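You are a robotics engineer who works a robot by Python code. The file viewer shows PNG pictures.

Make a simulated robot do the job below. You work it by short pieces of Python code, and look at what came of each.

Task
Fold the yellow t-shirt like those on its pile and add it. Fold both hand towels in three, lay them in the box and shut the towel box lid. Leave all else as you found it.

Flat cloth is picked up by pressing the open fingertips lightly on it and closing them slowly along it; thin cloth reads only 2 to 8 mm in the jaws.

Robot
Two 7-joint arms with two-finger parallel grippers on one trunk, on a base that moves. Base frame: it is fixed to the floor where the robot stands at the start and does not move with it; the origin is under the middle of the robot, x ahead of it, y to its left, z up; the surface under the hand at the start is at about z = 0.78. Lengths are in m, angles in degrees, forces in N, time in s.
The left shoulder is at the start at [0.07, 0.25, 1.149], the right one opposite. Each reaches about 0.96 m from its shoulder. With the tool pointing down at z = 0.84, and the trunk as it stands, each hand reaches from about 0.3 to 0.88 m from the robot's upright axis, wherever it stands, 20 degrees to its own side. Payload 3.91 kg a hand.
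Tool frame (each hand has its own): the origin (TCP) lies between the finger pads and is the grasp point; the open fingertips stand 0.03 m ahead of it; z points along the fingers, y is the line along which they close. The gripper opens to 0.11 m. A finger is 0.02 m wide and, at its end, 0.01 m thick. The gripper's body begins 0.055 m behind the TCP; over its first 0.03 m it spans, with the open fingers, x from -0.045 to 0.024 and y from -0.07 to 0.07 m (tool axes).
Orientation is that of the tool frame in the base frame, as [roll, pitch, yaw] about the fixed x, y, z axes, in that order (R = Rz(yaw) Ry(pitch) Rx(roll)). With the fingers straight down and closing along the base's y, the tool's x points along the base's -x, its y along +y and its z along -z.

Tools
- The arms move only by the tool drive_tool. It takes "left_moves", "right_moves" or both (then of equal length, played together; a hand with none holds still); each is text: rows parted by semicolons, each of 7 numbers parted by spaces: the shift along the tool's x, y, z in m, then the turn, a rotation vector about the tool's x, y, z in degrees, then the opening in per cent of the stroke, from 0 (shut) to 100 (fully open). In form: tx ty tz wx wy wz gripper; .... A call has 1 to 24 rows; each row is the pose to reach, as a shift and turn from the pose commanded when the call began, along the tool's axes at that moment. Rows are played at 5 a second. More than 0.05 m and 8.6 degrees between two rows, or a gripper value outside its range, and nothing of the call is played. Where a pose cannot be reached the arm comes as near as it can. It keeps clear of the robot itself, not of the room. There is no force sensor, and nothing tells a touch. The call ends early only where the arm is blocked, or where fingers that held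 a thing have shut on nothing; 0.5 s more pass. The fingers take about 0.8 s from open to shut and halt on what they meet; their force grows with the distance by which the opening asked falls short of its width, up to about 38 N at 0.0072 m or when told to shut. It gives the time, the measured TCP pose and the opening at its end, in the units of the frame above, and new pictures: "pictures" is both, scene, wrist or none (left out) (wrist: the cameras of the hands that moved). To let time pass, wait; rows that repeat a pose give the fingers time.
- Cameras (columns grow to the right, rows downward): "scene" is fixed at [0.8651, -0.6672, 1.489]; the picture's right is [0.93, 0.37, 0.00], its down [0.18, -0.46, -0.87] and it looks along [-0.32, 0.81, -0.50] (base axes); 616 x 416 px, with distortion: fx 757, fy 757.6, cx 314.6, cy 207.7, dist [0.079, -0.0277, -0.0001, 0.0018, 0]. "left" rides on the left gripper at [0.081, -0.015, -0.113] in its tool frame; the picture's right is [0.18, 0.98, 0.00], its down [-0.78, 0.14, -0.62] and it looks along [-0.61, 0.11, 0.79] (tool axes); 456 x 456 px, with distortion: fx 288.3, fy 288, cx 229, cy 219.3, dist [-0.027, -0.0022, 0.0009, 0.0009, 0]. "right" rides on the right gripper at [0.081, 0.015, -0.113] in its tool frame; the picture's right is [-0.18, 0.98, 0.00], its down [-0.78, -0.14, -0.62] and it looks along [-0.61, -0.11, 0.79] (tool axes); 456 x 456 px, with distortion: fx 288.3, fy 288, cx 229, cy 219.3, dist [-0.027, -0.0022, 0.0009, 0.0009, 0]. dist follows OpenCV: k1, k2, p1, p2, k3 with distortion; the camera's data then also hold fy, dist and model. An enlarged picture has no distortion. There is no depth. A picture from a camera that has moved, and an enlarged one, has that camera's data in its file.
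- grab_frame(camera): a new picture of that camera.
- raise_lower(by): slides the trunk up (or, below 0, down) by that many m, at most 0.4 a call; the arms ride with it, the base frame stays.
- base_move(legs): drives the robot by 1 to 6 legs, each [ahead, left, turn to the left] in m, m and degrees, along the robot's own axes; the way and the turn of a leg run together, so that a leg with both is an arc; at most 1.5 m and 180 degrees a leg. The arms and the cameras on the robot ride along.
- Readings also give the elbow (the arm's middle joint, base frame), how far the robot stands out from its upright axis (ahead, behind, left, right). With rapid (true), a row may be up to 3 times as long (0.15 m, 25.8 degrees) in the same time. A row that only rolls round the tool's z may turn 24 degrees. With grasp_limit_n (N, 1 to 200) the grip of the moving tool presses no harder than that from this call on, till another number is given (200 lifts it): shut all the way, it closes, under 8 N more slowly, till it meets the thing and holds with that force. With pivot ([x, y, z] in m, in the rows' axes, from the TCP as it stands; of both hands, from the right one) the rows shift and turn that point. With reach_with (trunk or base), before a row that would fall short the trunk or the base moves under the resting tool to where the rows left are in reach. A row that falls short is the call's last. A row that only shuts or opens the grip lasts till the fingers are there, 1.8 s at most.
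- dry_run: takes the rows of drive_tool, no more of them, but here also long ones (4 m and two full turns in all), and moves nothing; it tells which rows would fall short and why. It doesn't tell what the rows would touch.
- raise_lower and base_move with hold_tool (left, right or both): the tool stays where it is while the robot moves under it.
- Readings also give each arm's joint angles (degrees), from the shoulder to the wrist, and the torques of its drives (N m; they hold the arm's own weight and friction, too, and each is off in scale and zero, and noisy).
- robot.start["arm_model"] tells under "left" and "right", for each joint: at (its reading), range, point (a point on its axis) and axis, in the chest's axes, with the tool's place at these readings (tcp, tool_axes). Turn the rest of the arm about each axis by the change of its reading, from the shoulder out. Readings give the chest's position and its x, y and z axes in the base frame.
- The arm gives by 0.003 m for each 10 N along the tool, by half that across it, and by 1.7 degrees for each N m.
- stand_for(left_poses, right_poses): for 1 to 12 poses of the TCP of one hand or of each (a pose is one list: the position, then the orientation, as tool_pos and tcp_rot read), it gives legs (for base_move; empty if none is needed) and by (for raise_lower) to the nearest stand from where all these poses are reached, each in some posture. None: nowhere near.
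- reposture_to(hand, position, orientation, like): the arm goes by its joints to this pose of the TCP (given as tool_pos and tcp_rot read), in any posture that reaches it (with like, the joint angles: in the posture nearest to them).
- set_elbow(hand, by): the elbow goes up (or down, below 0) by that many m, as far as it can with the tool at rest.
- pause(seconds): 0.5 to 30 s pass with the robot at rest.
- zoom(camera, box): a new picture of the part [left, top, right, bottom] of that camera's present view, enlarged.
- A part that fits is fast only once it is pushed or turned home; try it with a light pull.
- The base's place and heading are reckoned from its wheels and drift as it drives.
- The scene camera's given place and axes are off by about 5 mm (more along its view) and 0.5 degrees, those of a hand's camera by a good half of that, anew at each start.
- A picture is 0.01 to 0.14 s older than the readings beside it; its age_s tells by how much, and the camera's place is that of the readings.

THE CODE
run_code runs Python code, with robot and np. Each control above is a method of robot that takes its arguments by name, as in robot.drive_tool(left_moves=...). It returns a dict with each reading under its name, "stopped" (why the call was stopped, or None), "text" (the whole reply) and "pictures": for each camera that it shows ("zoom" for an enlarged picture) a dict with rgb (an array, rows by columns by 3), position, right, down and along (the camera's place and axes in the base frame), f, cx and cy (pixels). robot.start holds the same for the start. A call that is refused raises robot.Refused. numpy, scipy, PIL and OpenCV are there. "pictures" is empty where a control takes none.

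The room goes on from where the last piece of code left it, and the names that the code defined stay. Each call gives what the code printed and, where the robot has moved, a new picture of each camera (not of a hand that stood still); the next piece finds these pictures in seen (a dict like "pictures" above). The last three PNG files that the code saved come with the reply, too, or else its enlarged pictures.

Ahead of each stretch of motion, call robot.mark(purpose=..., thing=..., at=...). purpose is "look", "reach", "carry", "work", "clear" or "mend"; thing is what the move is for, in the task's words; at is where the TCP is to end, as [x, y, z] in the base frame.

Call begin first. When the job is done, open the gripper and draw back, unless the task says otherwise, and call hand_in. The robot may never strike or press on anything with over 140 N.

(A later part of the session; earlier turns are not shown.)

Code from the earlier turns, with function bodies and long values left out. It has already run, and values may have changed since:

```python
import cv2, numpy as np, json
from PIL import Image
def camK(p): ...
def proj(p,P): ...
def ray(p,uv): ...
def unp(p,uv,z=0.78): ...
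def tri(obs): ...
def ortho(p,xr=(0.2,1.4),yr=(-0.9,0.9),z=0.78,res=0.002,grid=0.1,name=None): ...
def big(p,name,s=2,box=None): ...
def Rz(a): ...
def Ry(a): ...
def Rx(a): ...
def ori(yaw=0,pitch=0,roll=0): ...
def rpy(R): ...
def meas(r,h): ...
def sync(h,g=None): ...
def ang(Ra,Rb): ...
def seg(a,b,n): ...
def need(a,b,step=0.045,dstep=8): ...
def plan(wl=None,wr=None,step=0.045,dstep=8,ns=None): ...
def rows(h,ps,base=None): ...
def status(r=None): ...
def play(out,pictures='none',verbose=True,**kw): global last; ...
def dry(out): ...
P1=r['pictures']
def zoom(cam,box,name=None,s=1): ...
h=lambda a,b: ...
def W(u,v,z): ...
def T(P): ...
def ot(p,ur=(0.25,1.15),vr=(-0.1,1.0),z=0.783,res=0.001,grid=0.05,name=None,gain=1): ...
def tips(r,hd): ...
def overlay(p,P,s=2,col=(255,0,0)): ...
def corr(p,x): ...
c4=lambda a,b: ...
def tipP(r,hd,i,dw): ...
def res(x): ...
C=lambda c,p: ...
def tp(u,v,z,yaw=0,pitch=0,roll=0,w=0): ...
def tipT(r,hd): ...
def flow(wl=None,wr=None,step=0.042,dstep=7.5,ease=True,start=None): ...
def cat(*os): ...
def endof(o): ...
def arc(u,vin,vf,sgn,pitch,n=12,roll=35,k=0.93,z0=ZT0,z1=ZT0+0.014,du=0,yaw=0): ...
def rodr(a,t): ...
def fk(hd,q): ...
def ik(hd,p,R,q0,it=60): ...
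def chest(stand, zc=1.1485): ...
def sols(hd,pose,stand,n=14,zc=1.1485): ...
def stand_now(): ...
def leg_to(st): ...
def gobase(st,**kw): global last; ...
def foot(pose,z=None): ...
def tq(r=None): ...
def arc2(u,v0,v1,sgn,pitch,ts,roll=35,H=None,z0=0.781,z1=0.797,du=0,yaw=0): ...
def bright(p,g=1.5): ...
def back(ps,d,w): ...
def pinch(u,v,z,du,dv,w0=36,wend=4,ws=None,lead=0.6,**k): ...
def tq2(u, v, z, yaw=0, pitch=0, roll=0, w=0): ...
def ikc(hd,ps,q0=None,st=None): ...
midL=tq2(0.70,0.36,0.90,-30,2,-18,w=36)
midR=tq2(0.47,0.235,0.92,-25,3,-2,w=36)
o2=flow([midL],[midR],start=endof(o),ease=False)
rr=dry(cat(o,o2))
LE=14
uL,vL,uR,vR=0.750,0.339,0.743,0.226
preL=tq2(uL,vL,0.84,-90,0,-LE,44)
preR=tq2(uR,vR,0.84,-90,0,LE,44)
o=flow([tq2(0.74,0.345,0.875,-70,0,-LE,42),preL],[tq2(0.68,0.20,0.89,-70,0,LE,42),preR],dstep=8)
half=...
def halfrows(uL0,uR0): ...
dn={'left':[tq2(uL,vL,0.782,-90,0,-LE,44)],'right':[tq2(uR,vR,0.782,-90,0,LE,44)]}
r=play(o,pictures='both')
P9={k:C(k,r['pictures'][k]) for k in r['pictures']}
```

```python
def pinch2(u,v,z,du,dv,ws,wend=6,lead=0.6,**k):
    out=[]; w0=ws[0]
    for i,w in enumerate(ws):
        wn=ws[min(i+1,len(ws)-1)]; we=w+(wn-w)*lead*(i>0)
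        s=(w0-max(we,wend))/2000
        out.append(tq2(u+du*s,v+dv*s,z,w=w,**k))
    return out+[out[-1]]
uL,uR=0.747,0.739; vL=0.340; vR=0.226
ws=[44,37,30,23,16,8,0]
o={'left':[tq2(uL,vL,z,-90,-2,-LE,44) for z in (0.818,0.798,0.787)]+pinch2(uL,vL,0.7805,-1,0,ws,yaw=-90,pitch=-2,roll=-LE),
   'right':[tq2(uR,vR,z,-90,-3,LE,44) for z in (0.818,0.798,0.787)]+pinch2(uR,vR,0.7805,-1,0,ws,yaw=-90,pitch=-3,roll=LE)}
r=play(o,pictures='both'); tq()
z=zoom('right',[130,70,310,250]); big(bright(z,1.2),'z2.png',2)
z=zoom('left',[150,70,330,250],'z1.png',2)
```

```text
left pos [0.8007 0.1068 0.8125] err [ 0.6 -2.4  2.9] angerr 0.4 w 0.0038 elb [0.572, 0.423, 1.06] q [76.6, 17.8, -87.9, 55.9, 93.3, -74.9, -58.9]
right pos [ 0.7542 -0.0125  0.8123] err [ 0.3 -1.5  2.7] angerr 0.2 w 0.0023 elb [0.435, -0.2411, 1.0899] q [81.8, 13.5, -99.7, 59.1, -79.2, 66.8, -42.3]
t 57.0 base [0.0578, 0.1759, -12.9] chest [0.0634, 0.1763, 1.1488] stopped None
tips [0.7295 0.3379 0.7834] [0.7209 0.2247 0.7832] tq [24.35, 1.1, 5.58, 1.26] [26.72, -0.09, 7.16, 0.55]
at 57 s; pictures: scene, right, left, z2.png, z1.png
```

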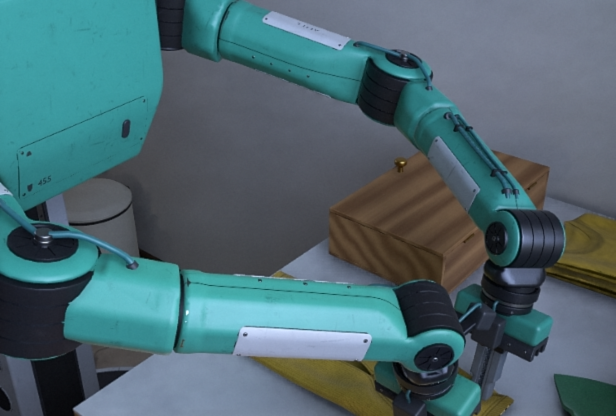

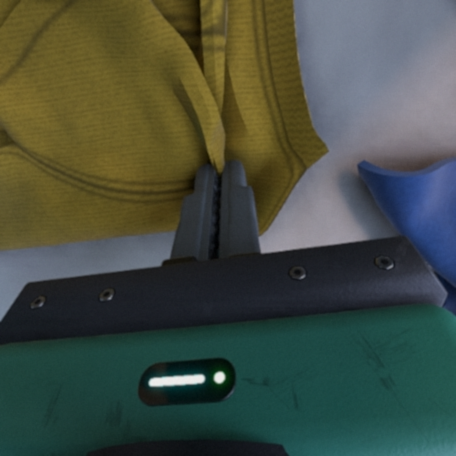

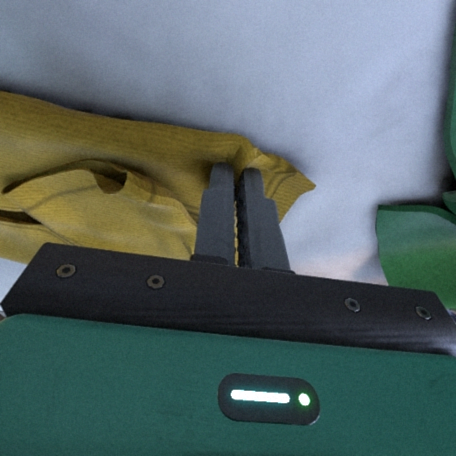

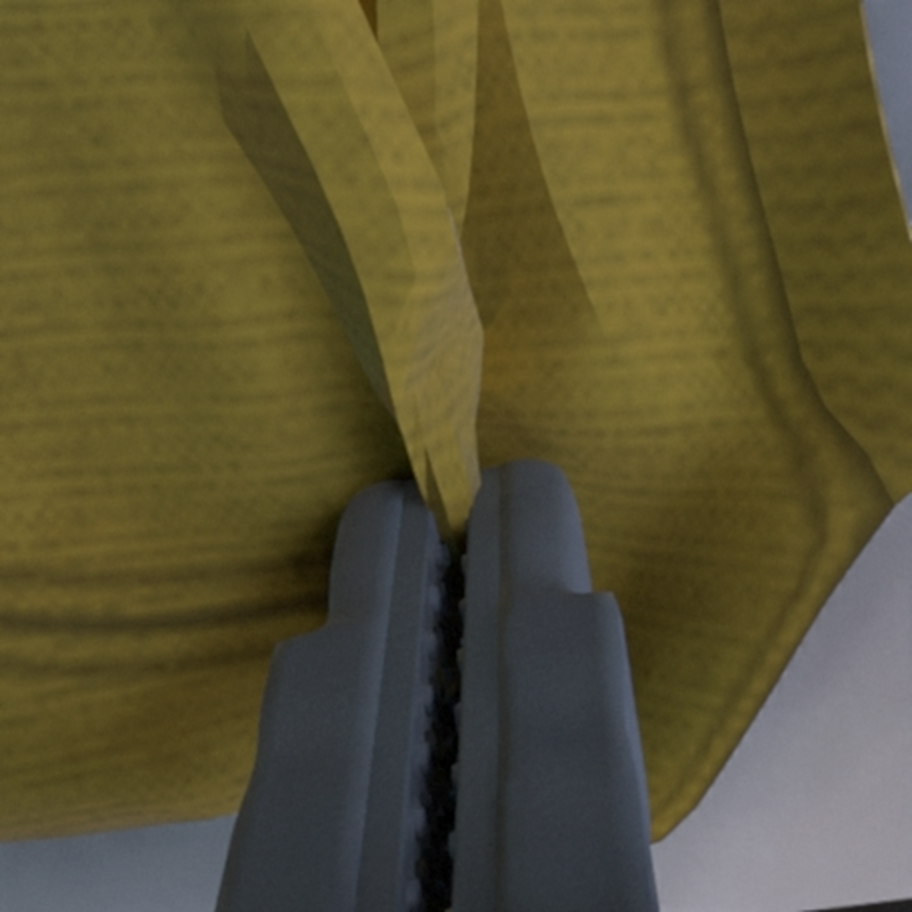

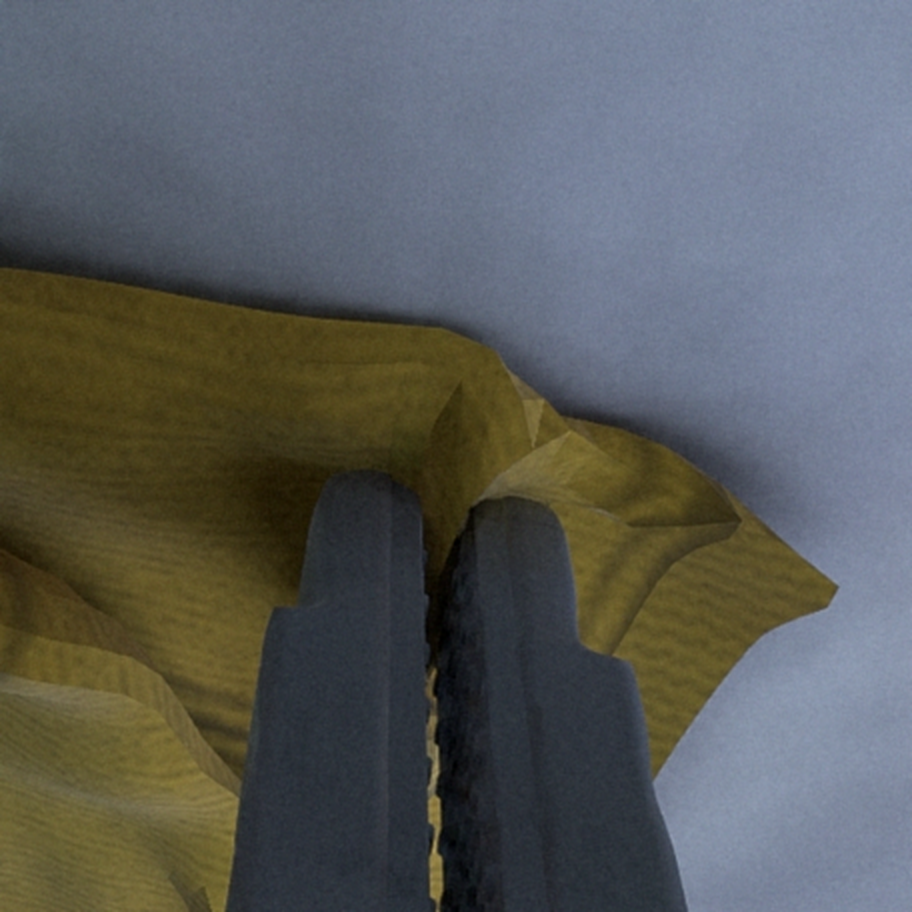

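```python
half=[(0.0,0.795,0),(0.005,0.812,2),(0.02,0.838,6),(0.047,0.865,12),(0.083,0.885,19),(0.123,0.893,26),(0.165,0.89,32),(0.207,0.878,36),(0.248,0.859,37),(0.284,0.84,37),(0.312,0.826,37),(0.33,0.818,37)]
oh={'left':[tq2(0.729-d*1.02,0.34+0.010*min(1,d/0.2),z,-90,p_,-LE) for d,z,p_ in half],'right':[tq2(0.721+0.004*min(1,d/0.05)-d,0.225,z,-90,p_,LE) for d,z,p_ in half]}
dry(oh)
robot.mark(purpose='work',thing='yellow t-shirt',at=list(oh['left'][-1][0]))
r=play({k:v[:7] for k,v in oh.items()},pictures='both'); tq()
z=zoom('scene',[200,200,560,416],'z1.png',2)
```

```text
12 rows: left hand would fall short: row 12 (row 12: joint 4 at its end (1 is at the shoulder); short by 0.016 m and 0.0 degrees; the last pose is in reach with the trunk moved by 0.05 m; with reach_with the robot looks for a place from which the rows are in reach)
left pos [0.6282 0.1729 0.9144] err [ 0.7  0.  -0.3] angerr 0.3 w 0.0034 elb [0.519, 0.616, 1.0971] q [79.8, 47.2, -91.0, 123.1, 52.1, -63.6, -15.4]
right pos [0.585  0.0411 0.9155] err [ 0.  -0.8  0.8] angerr 0.2 w 0.0023 elb [0.3939, -0.3169, 1.1871] q [97.0, 25.9, -109.8, 119.4, -129.5, 65.7, 17.2]
t 58.9 base [0.0578, 0.1758, -12.9] chest [0.0628, 0.1775, 1.1478] stopped None
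tips [0.5614 0.3483 0.8898] [0.5603 0.2243 0.8908] tq [19.46, 0.96, 9.9, 1.66] [23.45, 0.08, 10.76, 0.24]
at 60 s; pictures: scene, right, left, z1.png
```

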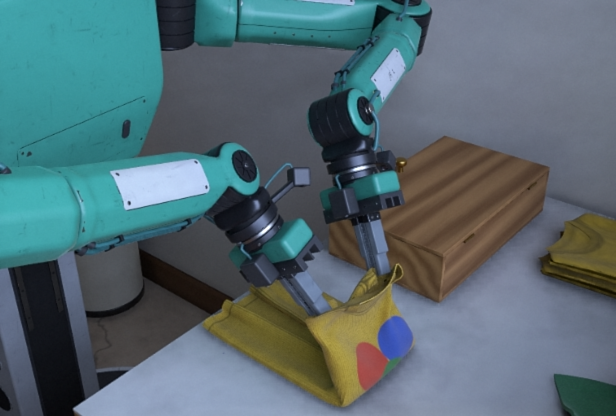

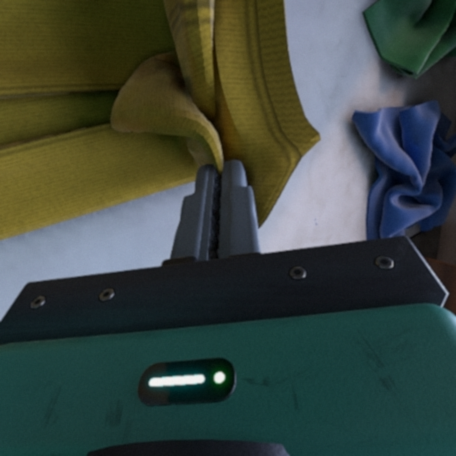

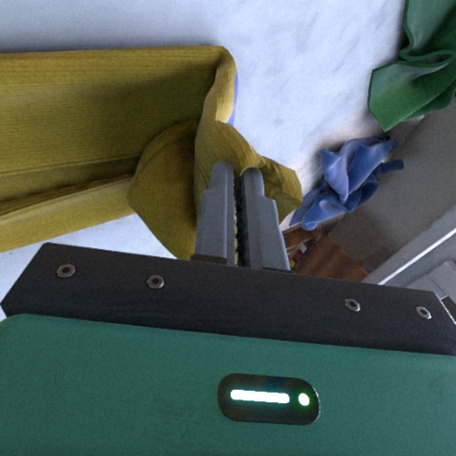

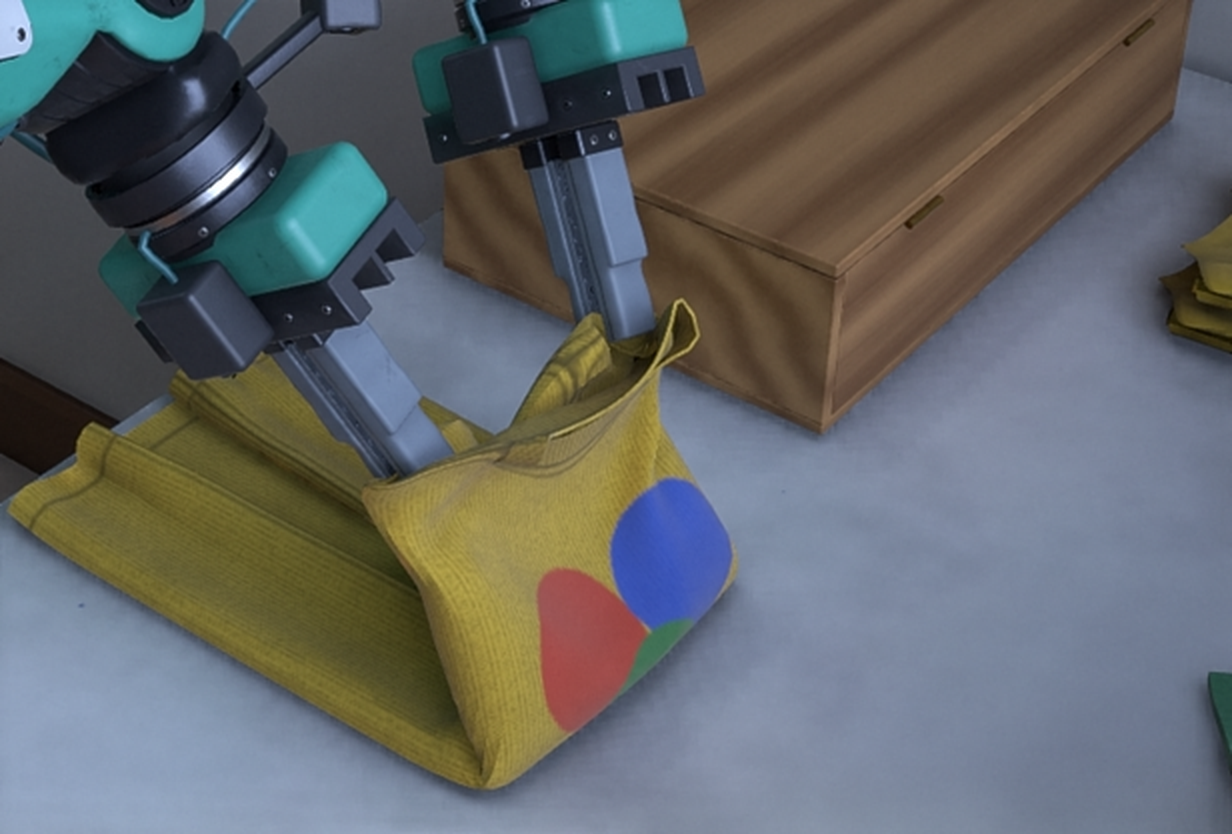

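```python
ot(C('scene',P1['scene']),ur=(-1.3,0.5),vr=(-0.6,1.1),z=0.0,res=0.002,grid=0.1,name='a.png',gain=1.4)
big(bright(seen['scene'],1.3),'b.png',2)
st=(-0.2,0.185,5)
for y in (-90,90):
  for pi in (90,75):
    print(y,pi,[np.round(x,2) for x in ikc('left',tq2(0.335,0.285,0.785,y,pi,0),st=st)])
```

```text
-90 90 [array([  48.11,   28.46, -106.07,  109.61,  -49.11,  -89.32,   16.69]), np.float64(0.0), array([0.1 , 0.64, 0.91]), array([0.12, 0.28, 0.79])]
-90 75 [array([  53.98,   29.51, -105.62,  116.51,  -28.93,  -88.24,   12.58]), np.float64(0.0), array([0.12, 0.64, 0.94]), array([0.12, 0.28, 0.84])]
90 90 [array([-21.09, -19.37, -12.89, 109.62, -22.  ,  -1.93,  89.65]), np.float64(0.0), array([-0.26,  0.29,  0.79]), array([0.12, 0.29, 0.79])]
90 75 [array([-10.61,   0.8 , -30.14, 116.53, -41.84, -39.51, 126.76]), np.float64(0.0), array([-0.21,  0.43,  0.75]), array([0.12, 0.28, 0.84])]
at 60 s; pictures: a.png, b.png
```

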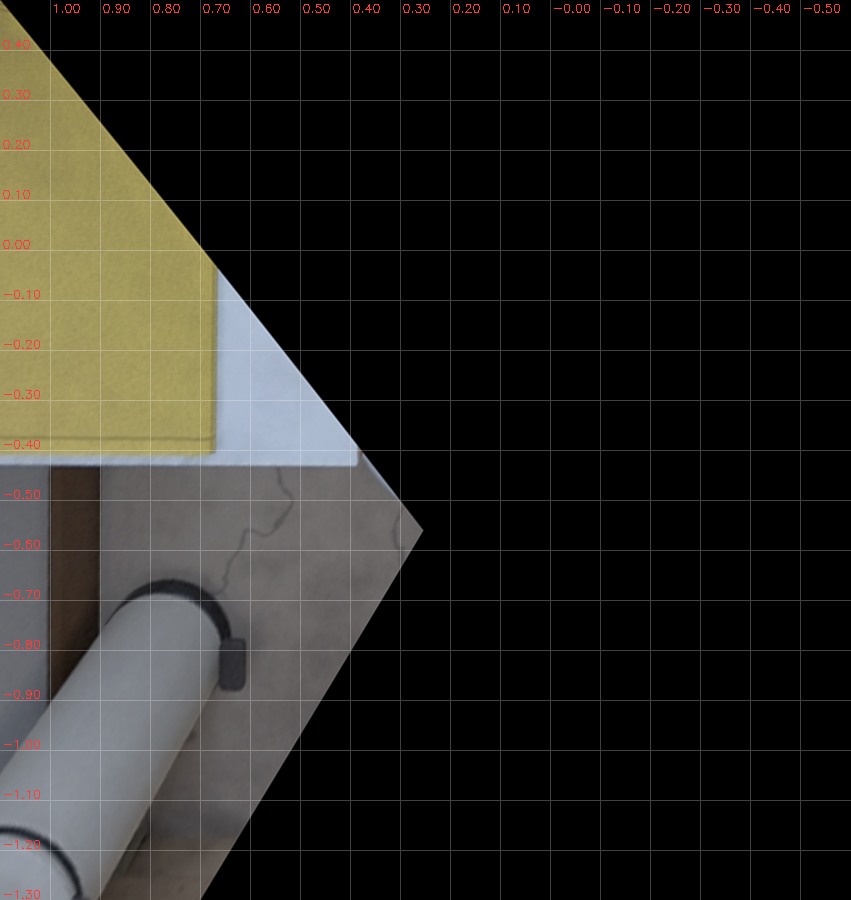

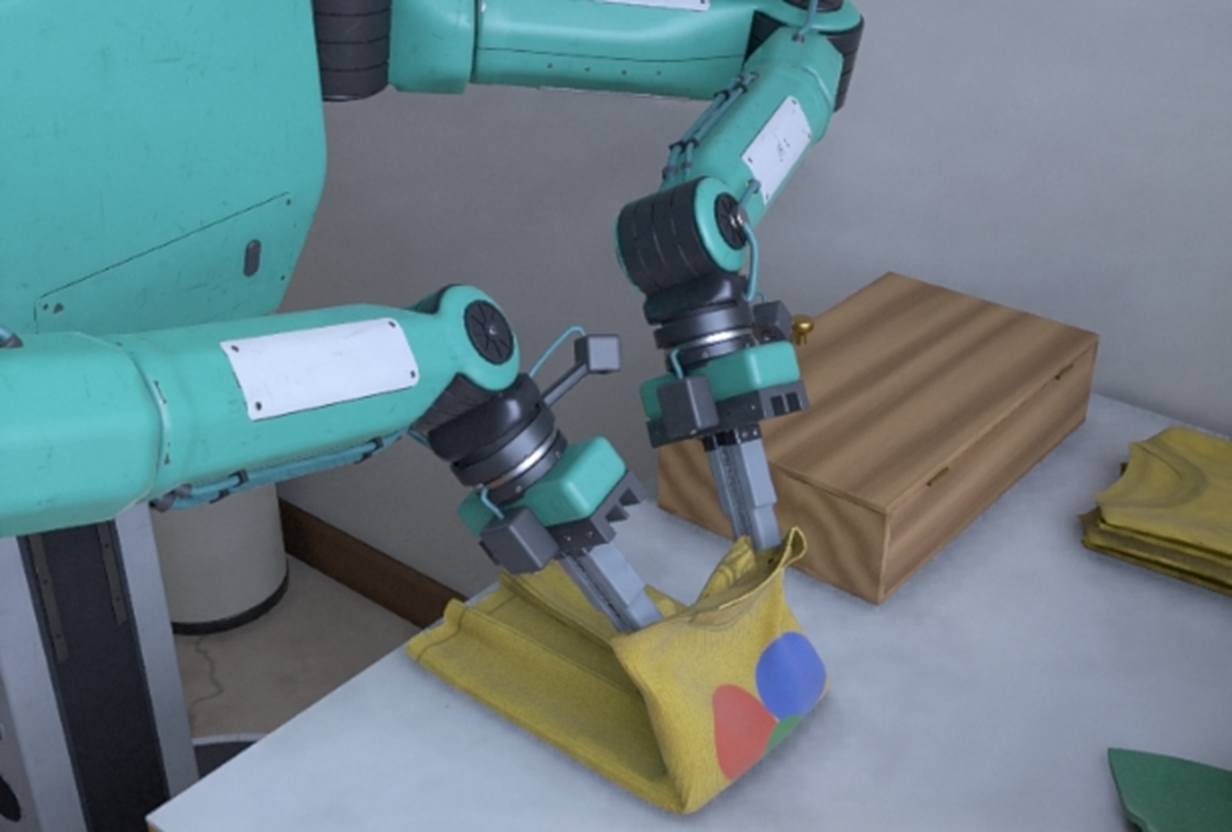

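```python
r=gobase((-0.2,0.185,5),hold_tool='both'); tq()
half2=[(0.522,0.879,37),(0.482,0.861,40),(0.447,0.842,43),(0.419,0.826,45),(0.402,0.816,46)]
oh={'left':[tq2(u,0.351,z,-90,p_,-LE) for u,z,p_ in half2],'right':[tq2(u,0.224,z,-90,p_,LE) for u,z,p_ in half2]}
rr=dry(oh)
if 'every' in rr['text'] and not r['stopped']:
    r=play(oh,pictures='both'); tq()
    P10={k:C(k,r['pictures'][k]) for k in r['pictures']}
    z=zoom('scene',[170,250,420,416],'z1.png',2)
    ot(P10['scene'],ur=(0.25,0.7),vr=(0.05,0.55),z=0.79,res=0.0006,name='z3.png');
```

```text
leg [-0.2009, 0.0172, 0.2]
left pos [0.6296 0.1719 0.9138] err [0. 0. 0.] angerr 0.0 w 0.0034 elb [0.373, 0.5741, 1.1009] q [82.1, 30.7, -89.1, 83.4, 68.0, -54.5, -40.8]
right pos [0.5873 0.0411 0.9147] err [0. 0. 0.] angerr 0.0 w 0.0023 elb [0.2249, -0.227, 1.1771] q [95.1, 21.1, -108.9, 84.0, -112.6, 49.8, -13.2]
t 64.5 base [-0.1329, 0.2406, -12.4] chest [-0.1262, 0.2367, 1.1485] stopped None
stand [-0.1998  0.1888  5.3   ] [0.79, 0.29, 0.51, 0.46]
tips [0.5629 0.3479 0.8891] [0.5624 0.2251 0.89  ] tq [27.06, 1.24, 10.46, 1.58] [28.83, 0.31, 11.44, -0.77]
5 rows: every row is in reach
left pos [0.4711 0.2267 0.8366] err [-0.8  1.3  0.4] angerr 0.3 w 0.0034 elb [0.312, 0.674, 1.031] q [66.5, 45.6, -91.9, 117.1, 22.7, -54.5, -9.5]
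right pos [0.4279 0.0909 0.8366] err [-1.   0.3  0.4] angerr 0.2 w 0.0023 elb [0.2121, -0.2461, 1.1129] q [85.7, 24.2, -114.9, 113.9, -157.5, 67.7, 23.8]
t 66.2 base [-0.1328, 0.2405, -12.4] chest [-0.1275, 0.2375, 1.1488] stopped None
tips [0.4009 0.3519 0.8164] [0.401  0.224  0.8164] tq [19.54, 2.99, 9.34, 3.42] [23.96, -0.24, 10.34, 1.59]
at 67 s; pictures: scene, right, left, z1.png, z3.png
```

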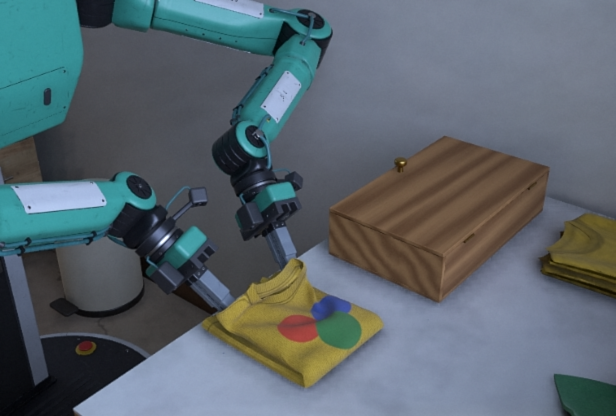

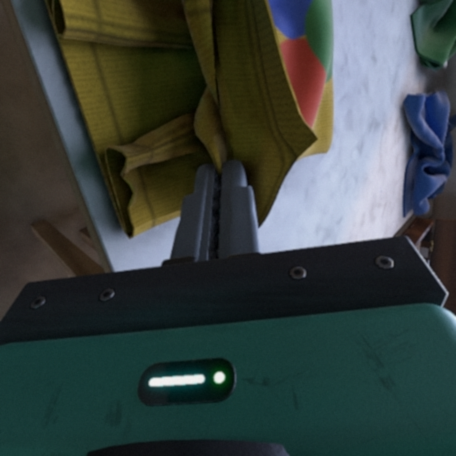

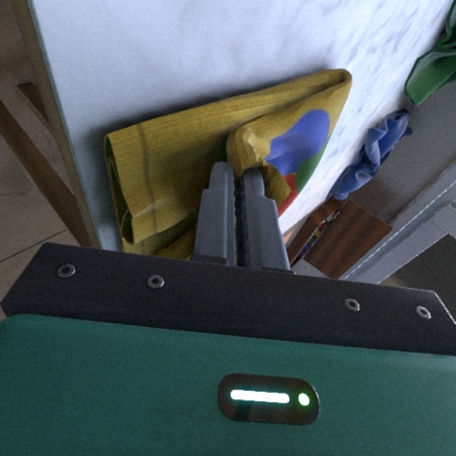

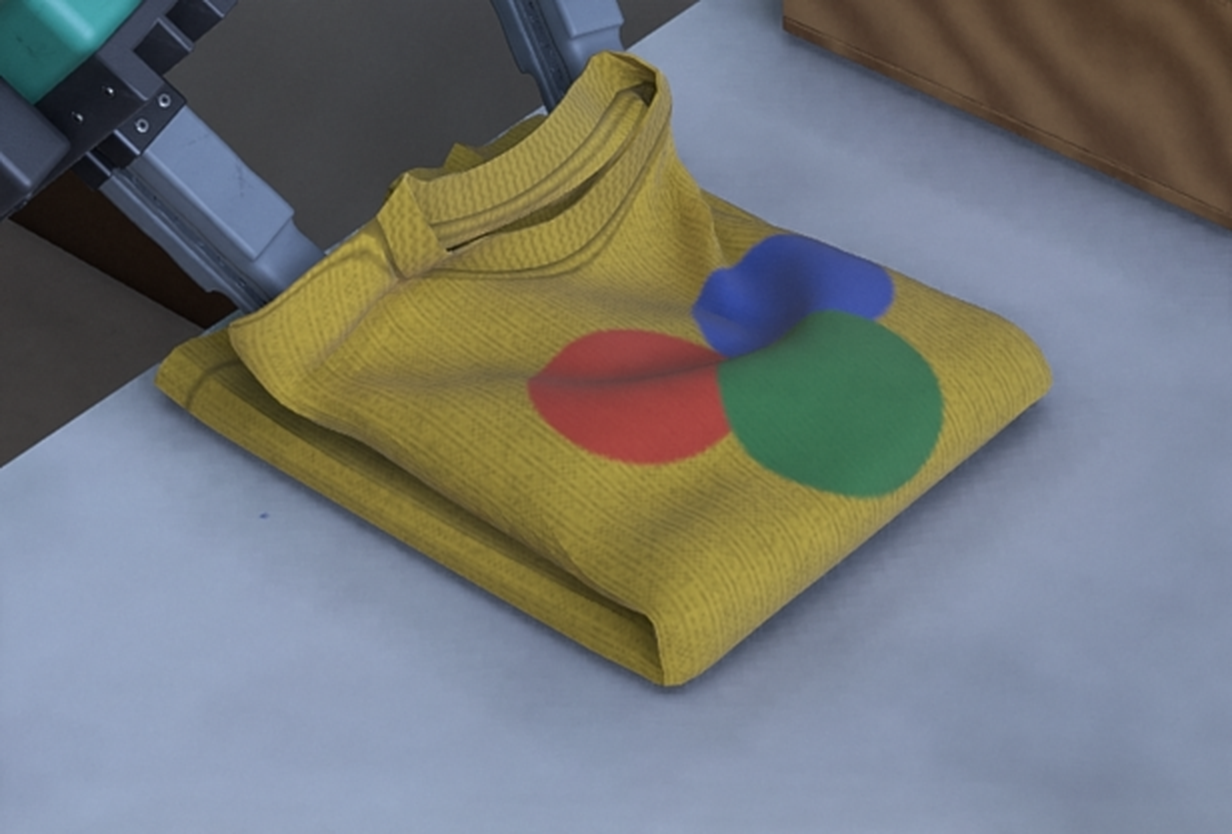

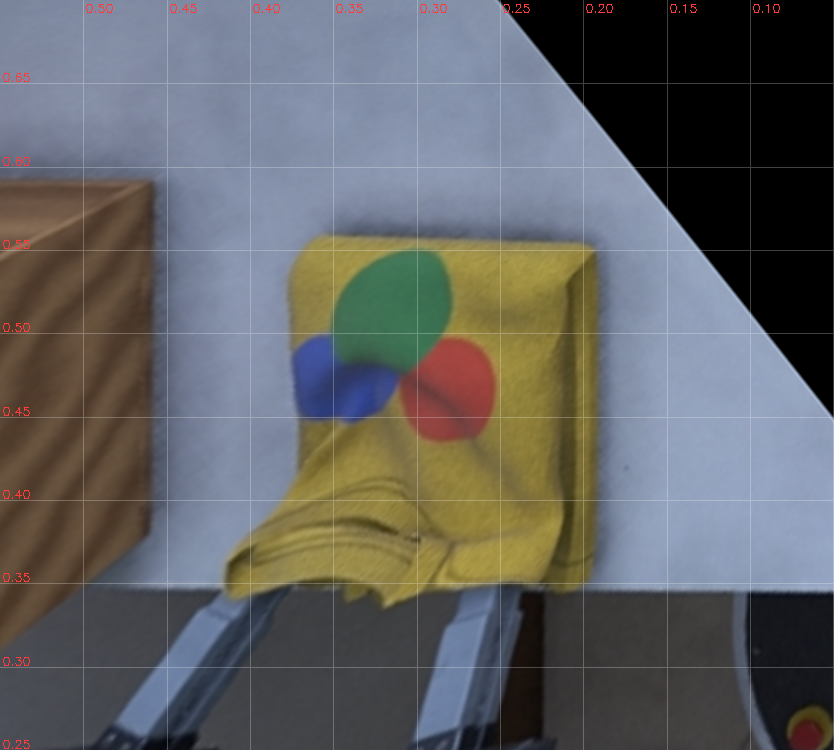

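```python
zr=C('right',zoom('right',[130,0,350,220])); big(bright(zr,1.5),'z1.png',2)
zl=C('left',zoom('left',[200,50,370,220])); big(bright(zl,1.3),'z2.png',2)
zs=C('scene',zoom('scene',[270,270,400,360],'z3.png',2))
```

```text
at 70 s; pictures: z1.png, z2.png, z3.png
```

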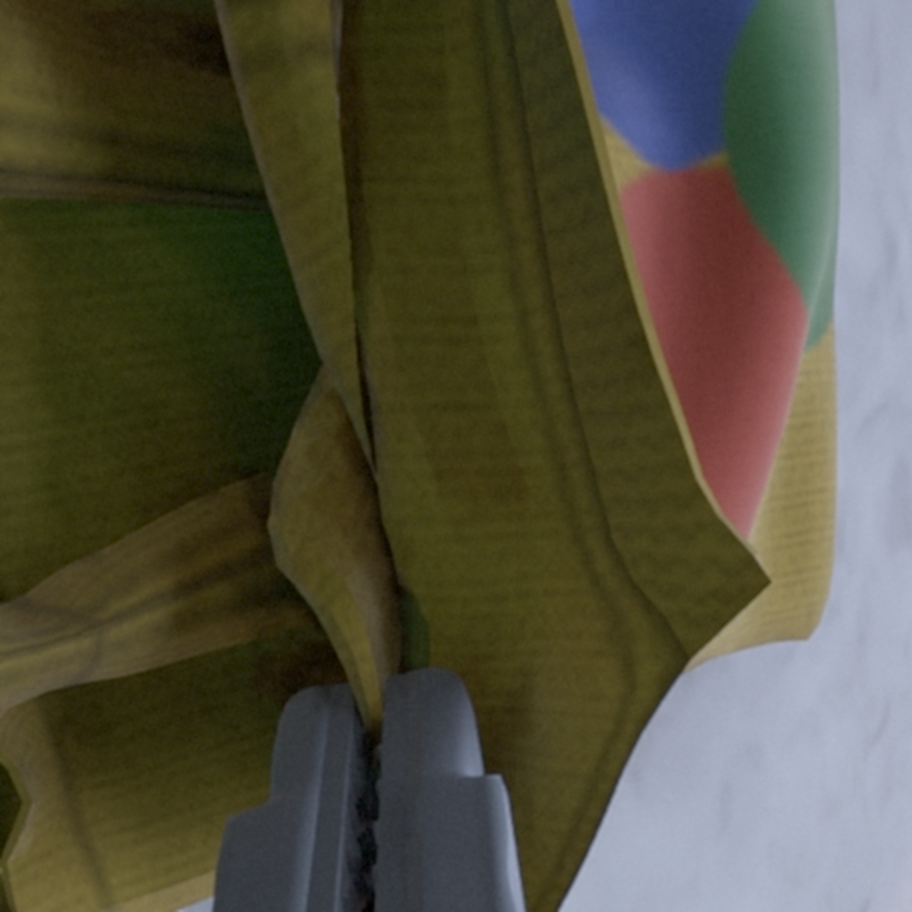

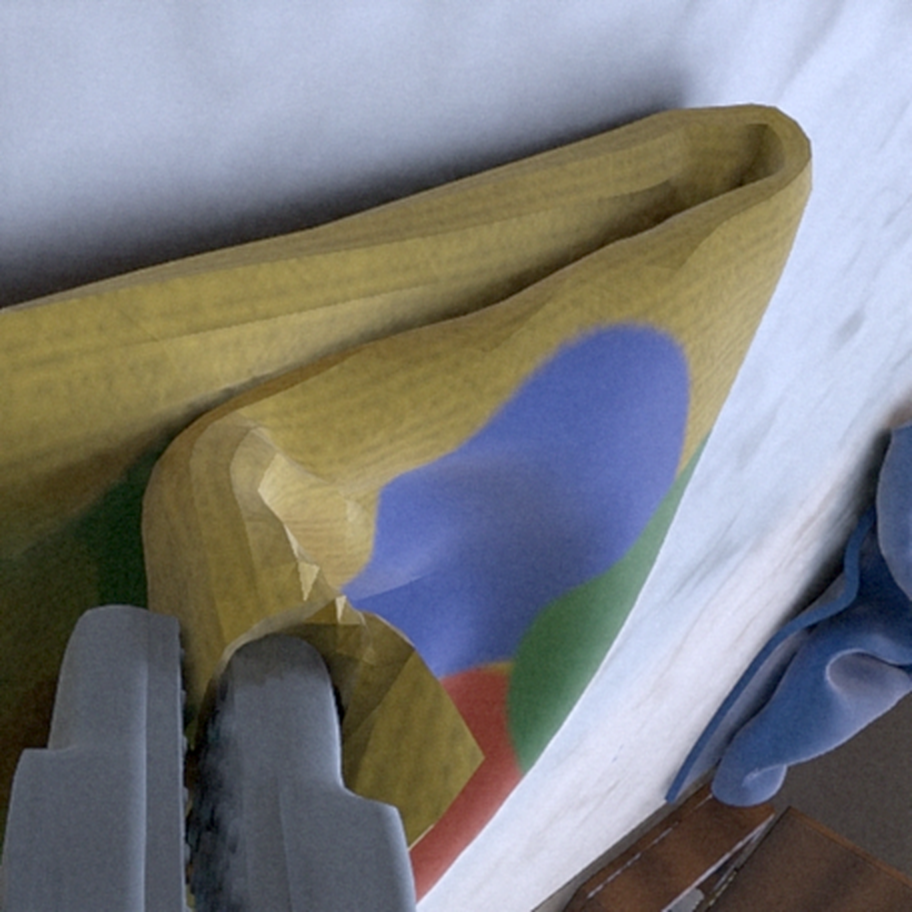

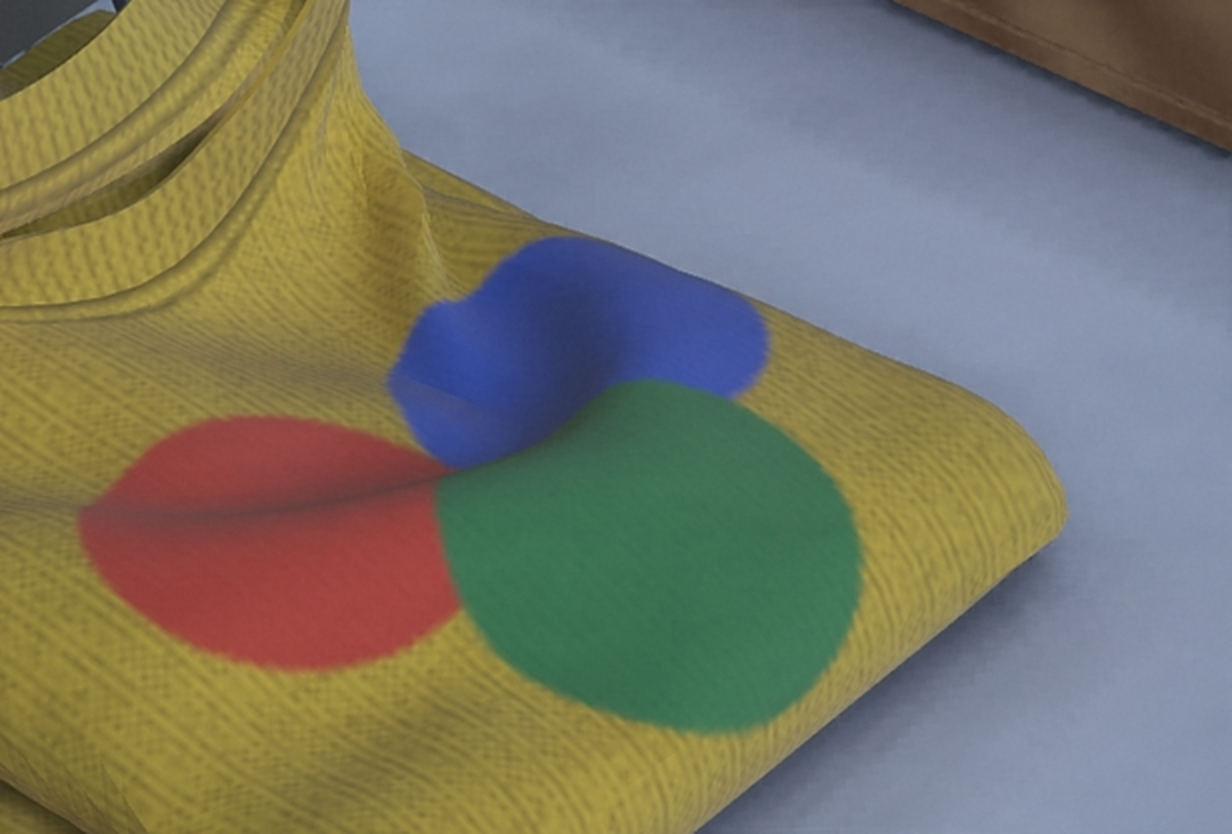

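```python
for n,ob in dict(j=[(zr,h(728,163)),(zl,h(510,672)),(zs,h(437,478))],rg=[(zr,h(808,345)),(zs,h(463,607))],bg=[(zl,h(683,478)),(zs,h(737,400))],neckR=[(zr,h(770,582)),(P10['scene'],(252.5,283.5))],neckL=[(zl,h(482,758)),(P10['scene'],(294,258.5))]).items():
    X,e=tri(ob); print(n,T(X),e)
print('hem corners',T(unp(P10['left'],(104,137),0.783)),T(unp(P10['right'],(130,237),0.783)),'fold',T(unp(P10['left'],(352,77),0.79)),T(unp(P10['right'],(328,152),0.79)))
print('table edge',T(unp(P10['left'],(78,165),0.779)),T(unp(P10['right'],(57,135),0.779)))
```

```text
j [0.498  0.2924 0.8121] [0.0031, 0.0061, 0.0077]
rg [0.5191 0.262  0.8163] [0.0013, 0.0013]
bg [0.52   0.3304 0.8137] [0.0025, 0.0025]
neckR [0.4173 0.2414 0.8682] [0.0003, 0.0003]
neckL [0.4052 0.3575 0.8453] [0.0091, 0.0091]
hem corners [0.3476 0.3797 0.783 ] [0.3516 0.2011 0.783 ] fold [0.5719 0.3621 0.79  ] [0.5647 0.1966 0.79  ]
table edge [0.3351 0.3666 0.779 ] [0.3356 0.2636 0.779 ]
at 70 s; pictures: none, as the robot has not moved
```

```python
S=[(0.397,0.806),(0.395,0.795),(0.394,0.789),(0.393,0.7872),(0.383,0.7872),(0.369,0.7872),(0.355,0.7872),(0.345,0.7875),(0.342,0.7878)]
o={'left':[tq2(u,0.352,z,-90,46,-LE) for u,z in S],'right':[tq2(u,0.224,z,-90,46,LE) for u,z in S]}
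rr=dry(o)
if 'every' in rr['text']:
    robot.mark(purpose='work',thing='yellow t-shirt',at=list(o['left'][-1][0]))
    r=play(o,pictures='both'); tq()
    P11={k:C(k,r['pictures'][k]) for k in r['pictures']}
    z=zoom('scene',[150,230,400,400],'z1.png',2)
    ot(P11['scene'],ur=(0.25,0.7),vr=(0.05,0.55),z=0.79,res=0.0006,name='z3.png');
```

```text
9 rows: every row is in reach
left pos [0.4155 0.2444 0.8109] err [ 0.4 -0.2  2.9] angerr 0.5 w 0.0034 elb [0.2881, 0.693, 1.0069] q [59.7, 48.4, -92.4, 123.9, 13.3, -57.8, -5.6]
right pos [0.3707 0.1096 0.8098] err [-1.1  0.7  1.8] angerr 0.4 w 0.0023 elb [0.213, -0.2359, 1.0799] q [80.7, 22.8, -116.7, 119.4, -164.0, 75.3, 28.7]
t 71.8 base [-0.1329, 0.2405, -12.4] chest [-0.1286, 0.2376, 1.1491] stopped None
tips [0.3426 0.3519 0.7909] [0.3409 0.2245 0.7897] tq [13.65, 4.73, 5.01, 3.93] [19.78, -0.2, 7.52, 2.28]
at 73 s; pictures: scene, right, left, z1.png, z3.png
```

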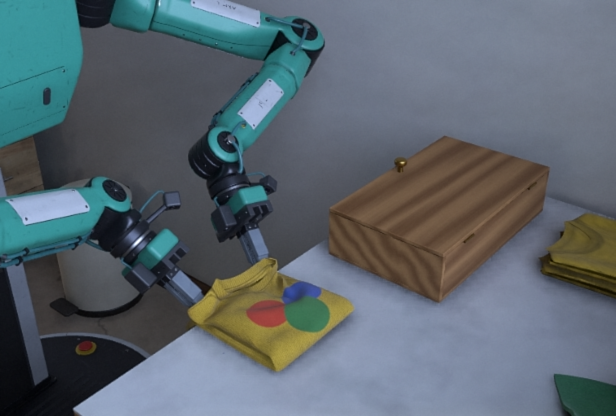

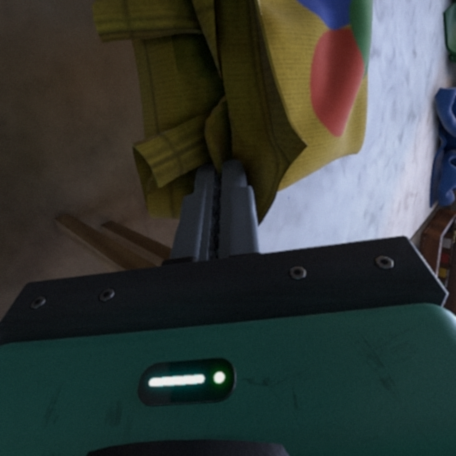

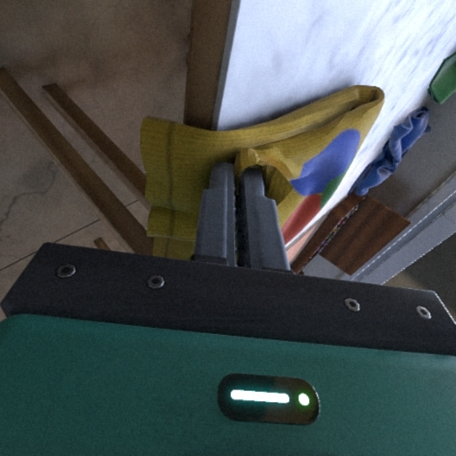

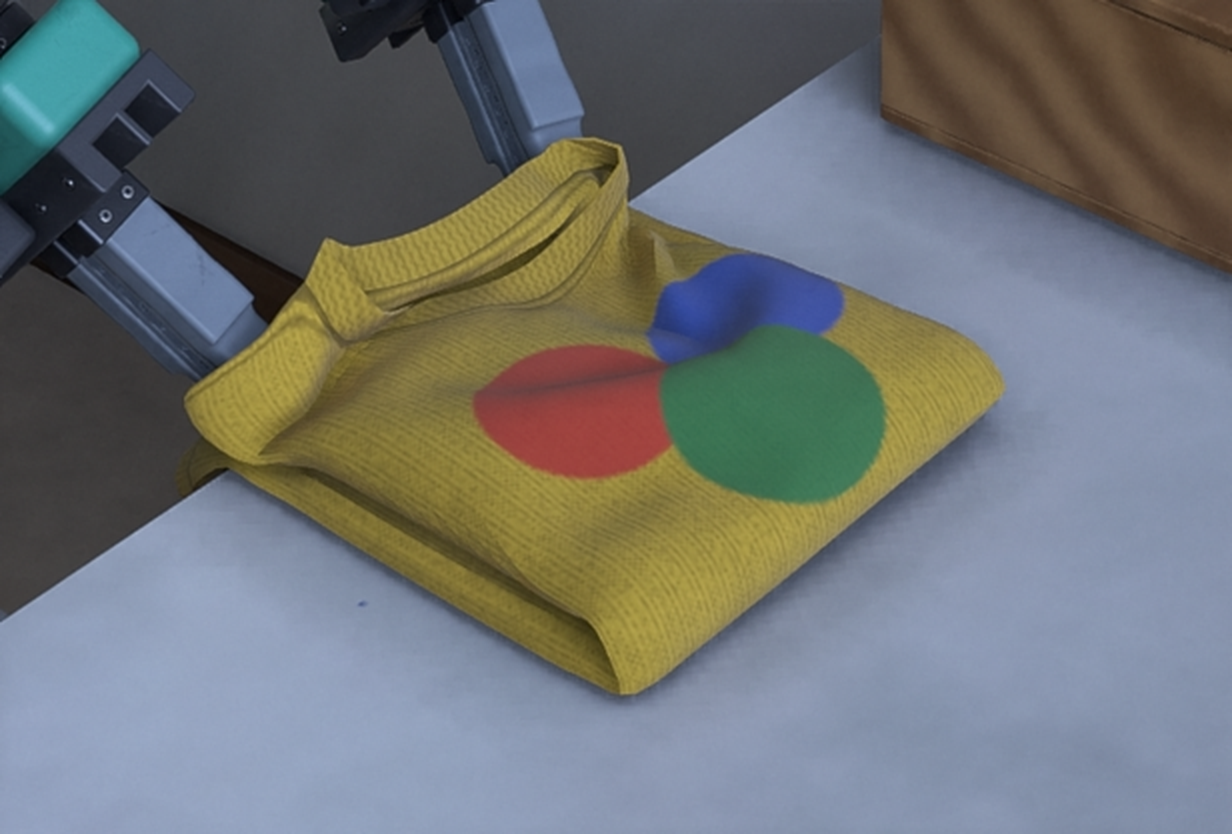

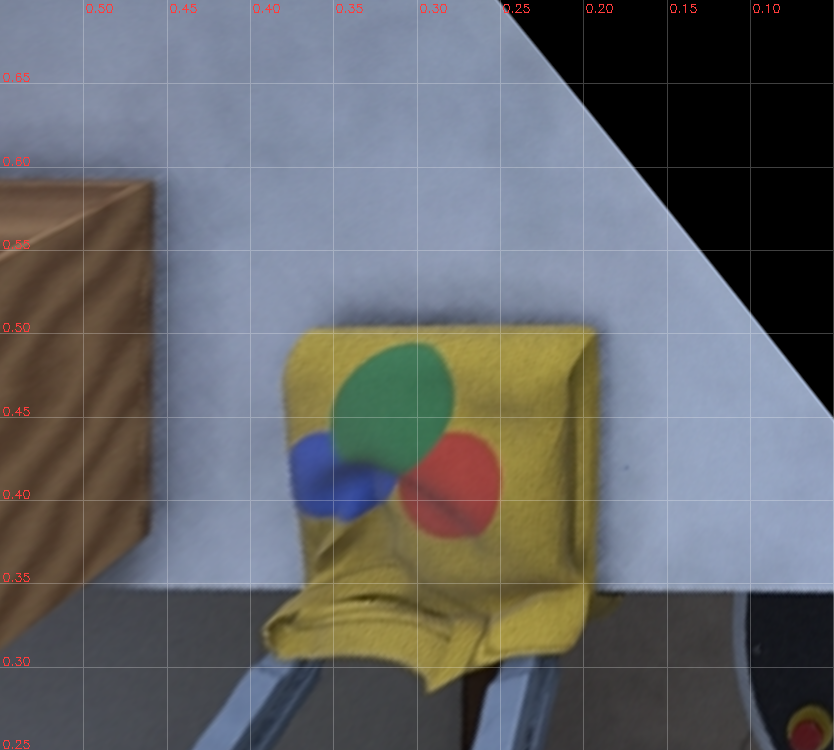

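```python
S=[(0.341,0.793,0),(0.337,0.795,12),(0.327,0.798,14),(0.31,0.803,14),(0.287,0.81,16)]
o={'left':[tq2(u,0.352,z,-90,46+i,-LE,w) for i,(u,z,w) in enumerate(S)],'right':[tq2(u,0.224,z,-90,46+i,LE,w) for i,(u,z,w) in enumerate(S)]}
preL=tq2(0.255,0.292,0.79,-90,85,0,95); parkR=tq2(0.34,0.03,0.98,-20,15,0,45)
o2=flow([tq2(0.255,0.335,0.812,-90,62,-10,45),preL],[tq2(0.265,0.16,0.85,-75,45,12,25),parkR],start=endof(o),ease=False)
rr=dry(cat(o,o2))
if 'every' in rr['text']:
    robot.mark(purpose='clear',thing='yellow t-shirt',at=list(preL[0]))
    r=play(cat(o,o2),pictures='both'); tq()
    P12={k:C(k,r['pictures'][k]) for k in r['pictures']}
    z=zoom('scene',[130,230,400,410],'z1.png',2)
    big(bright(P12['left'],1.3),'a.png',2)
```

```text
16 rows: every row is in reach
left pos [0.3029 0.2109 0.7924] err [-0.3  1.2 -0.2] angerr 0.2 w 0.095 elb [0.237, 0.6149, 0.8699] q [37.5, 32.5, -101.9, 121.3, -54.1, -92.1, 6.8]
right pos [ 0.3241 -0.0716  1.0086] err [-1.5  0.8 -0.4] angerr 0.2 w 0.0448 elb [0.065, -0.337, 1.315] q [126.3, 44.5, -125.2, 124.4, -88.8, 66.4, -79.8]
t 77.5 base [-0.1329, 0.2405, -12.4] chest [-0.1288, 0.2365, 1.1486] stopped None
tips [0.2543 0.2931 0.7897] [0.3383 0.0304 0.9796] tq [11.75, 2.59, 5.09, 7.96] [19.51, -3.38, 9.23, -2.14]
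at 78 s; pictures: scene, right, left, z1.png, a.png
```

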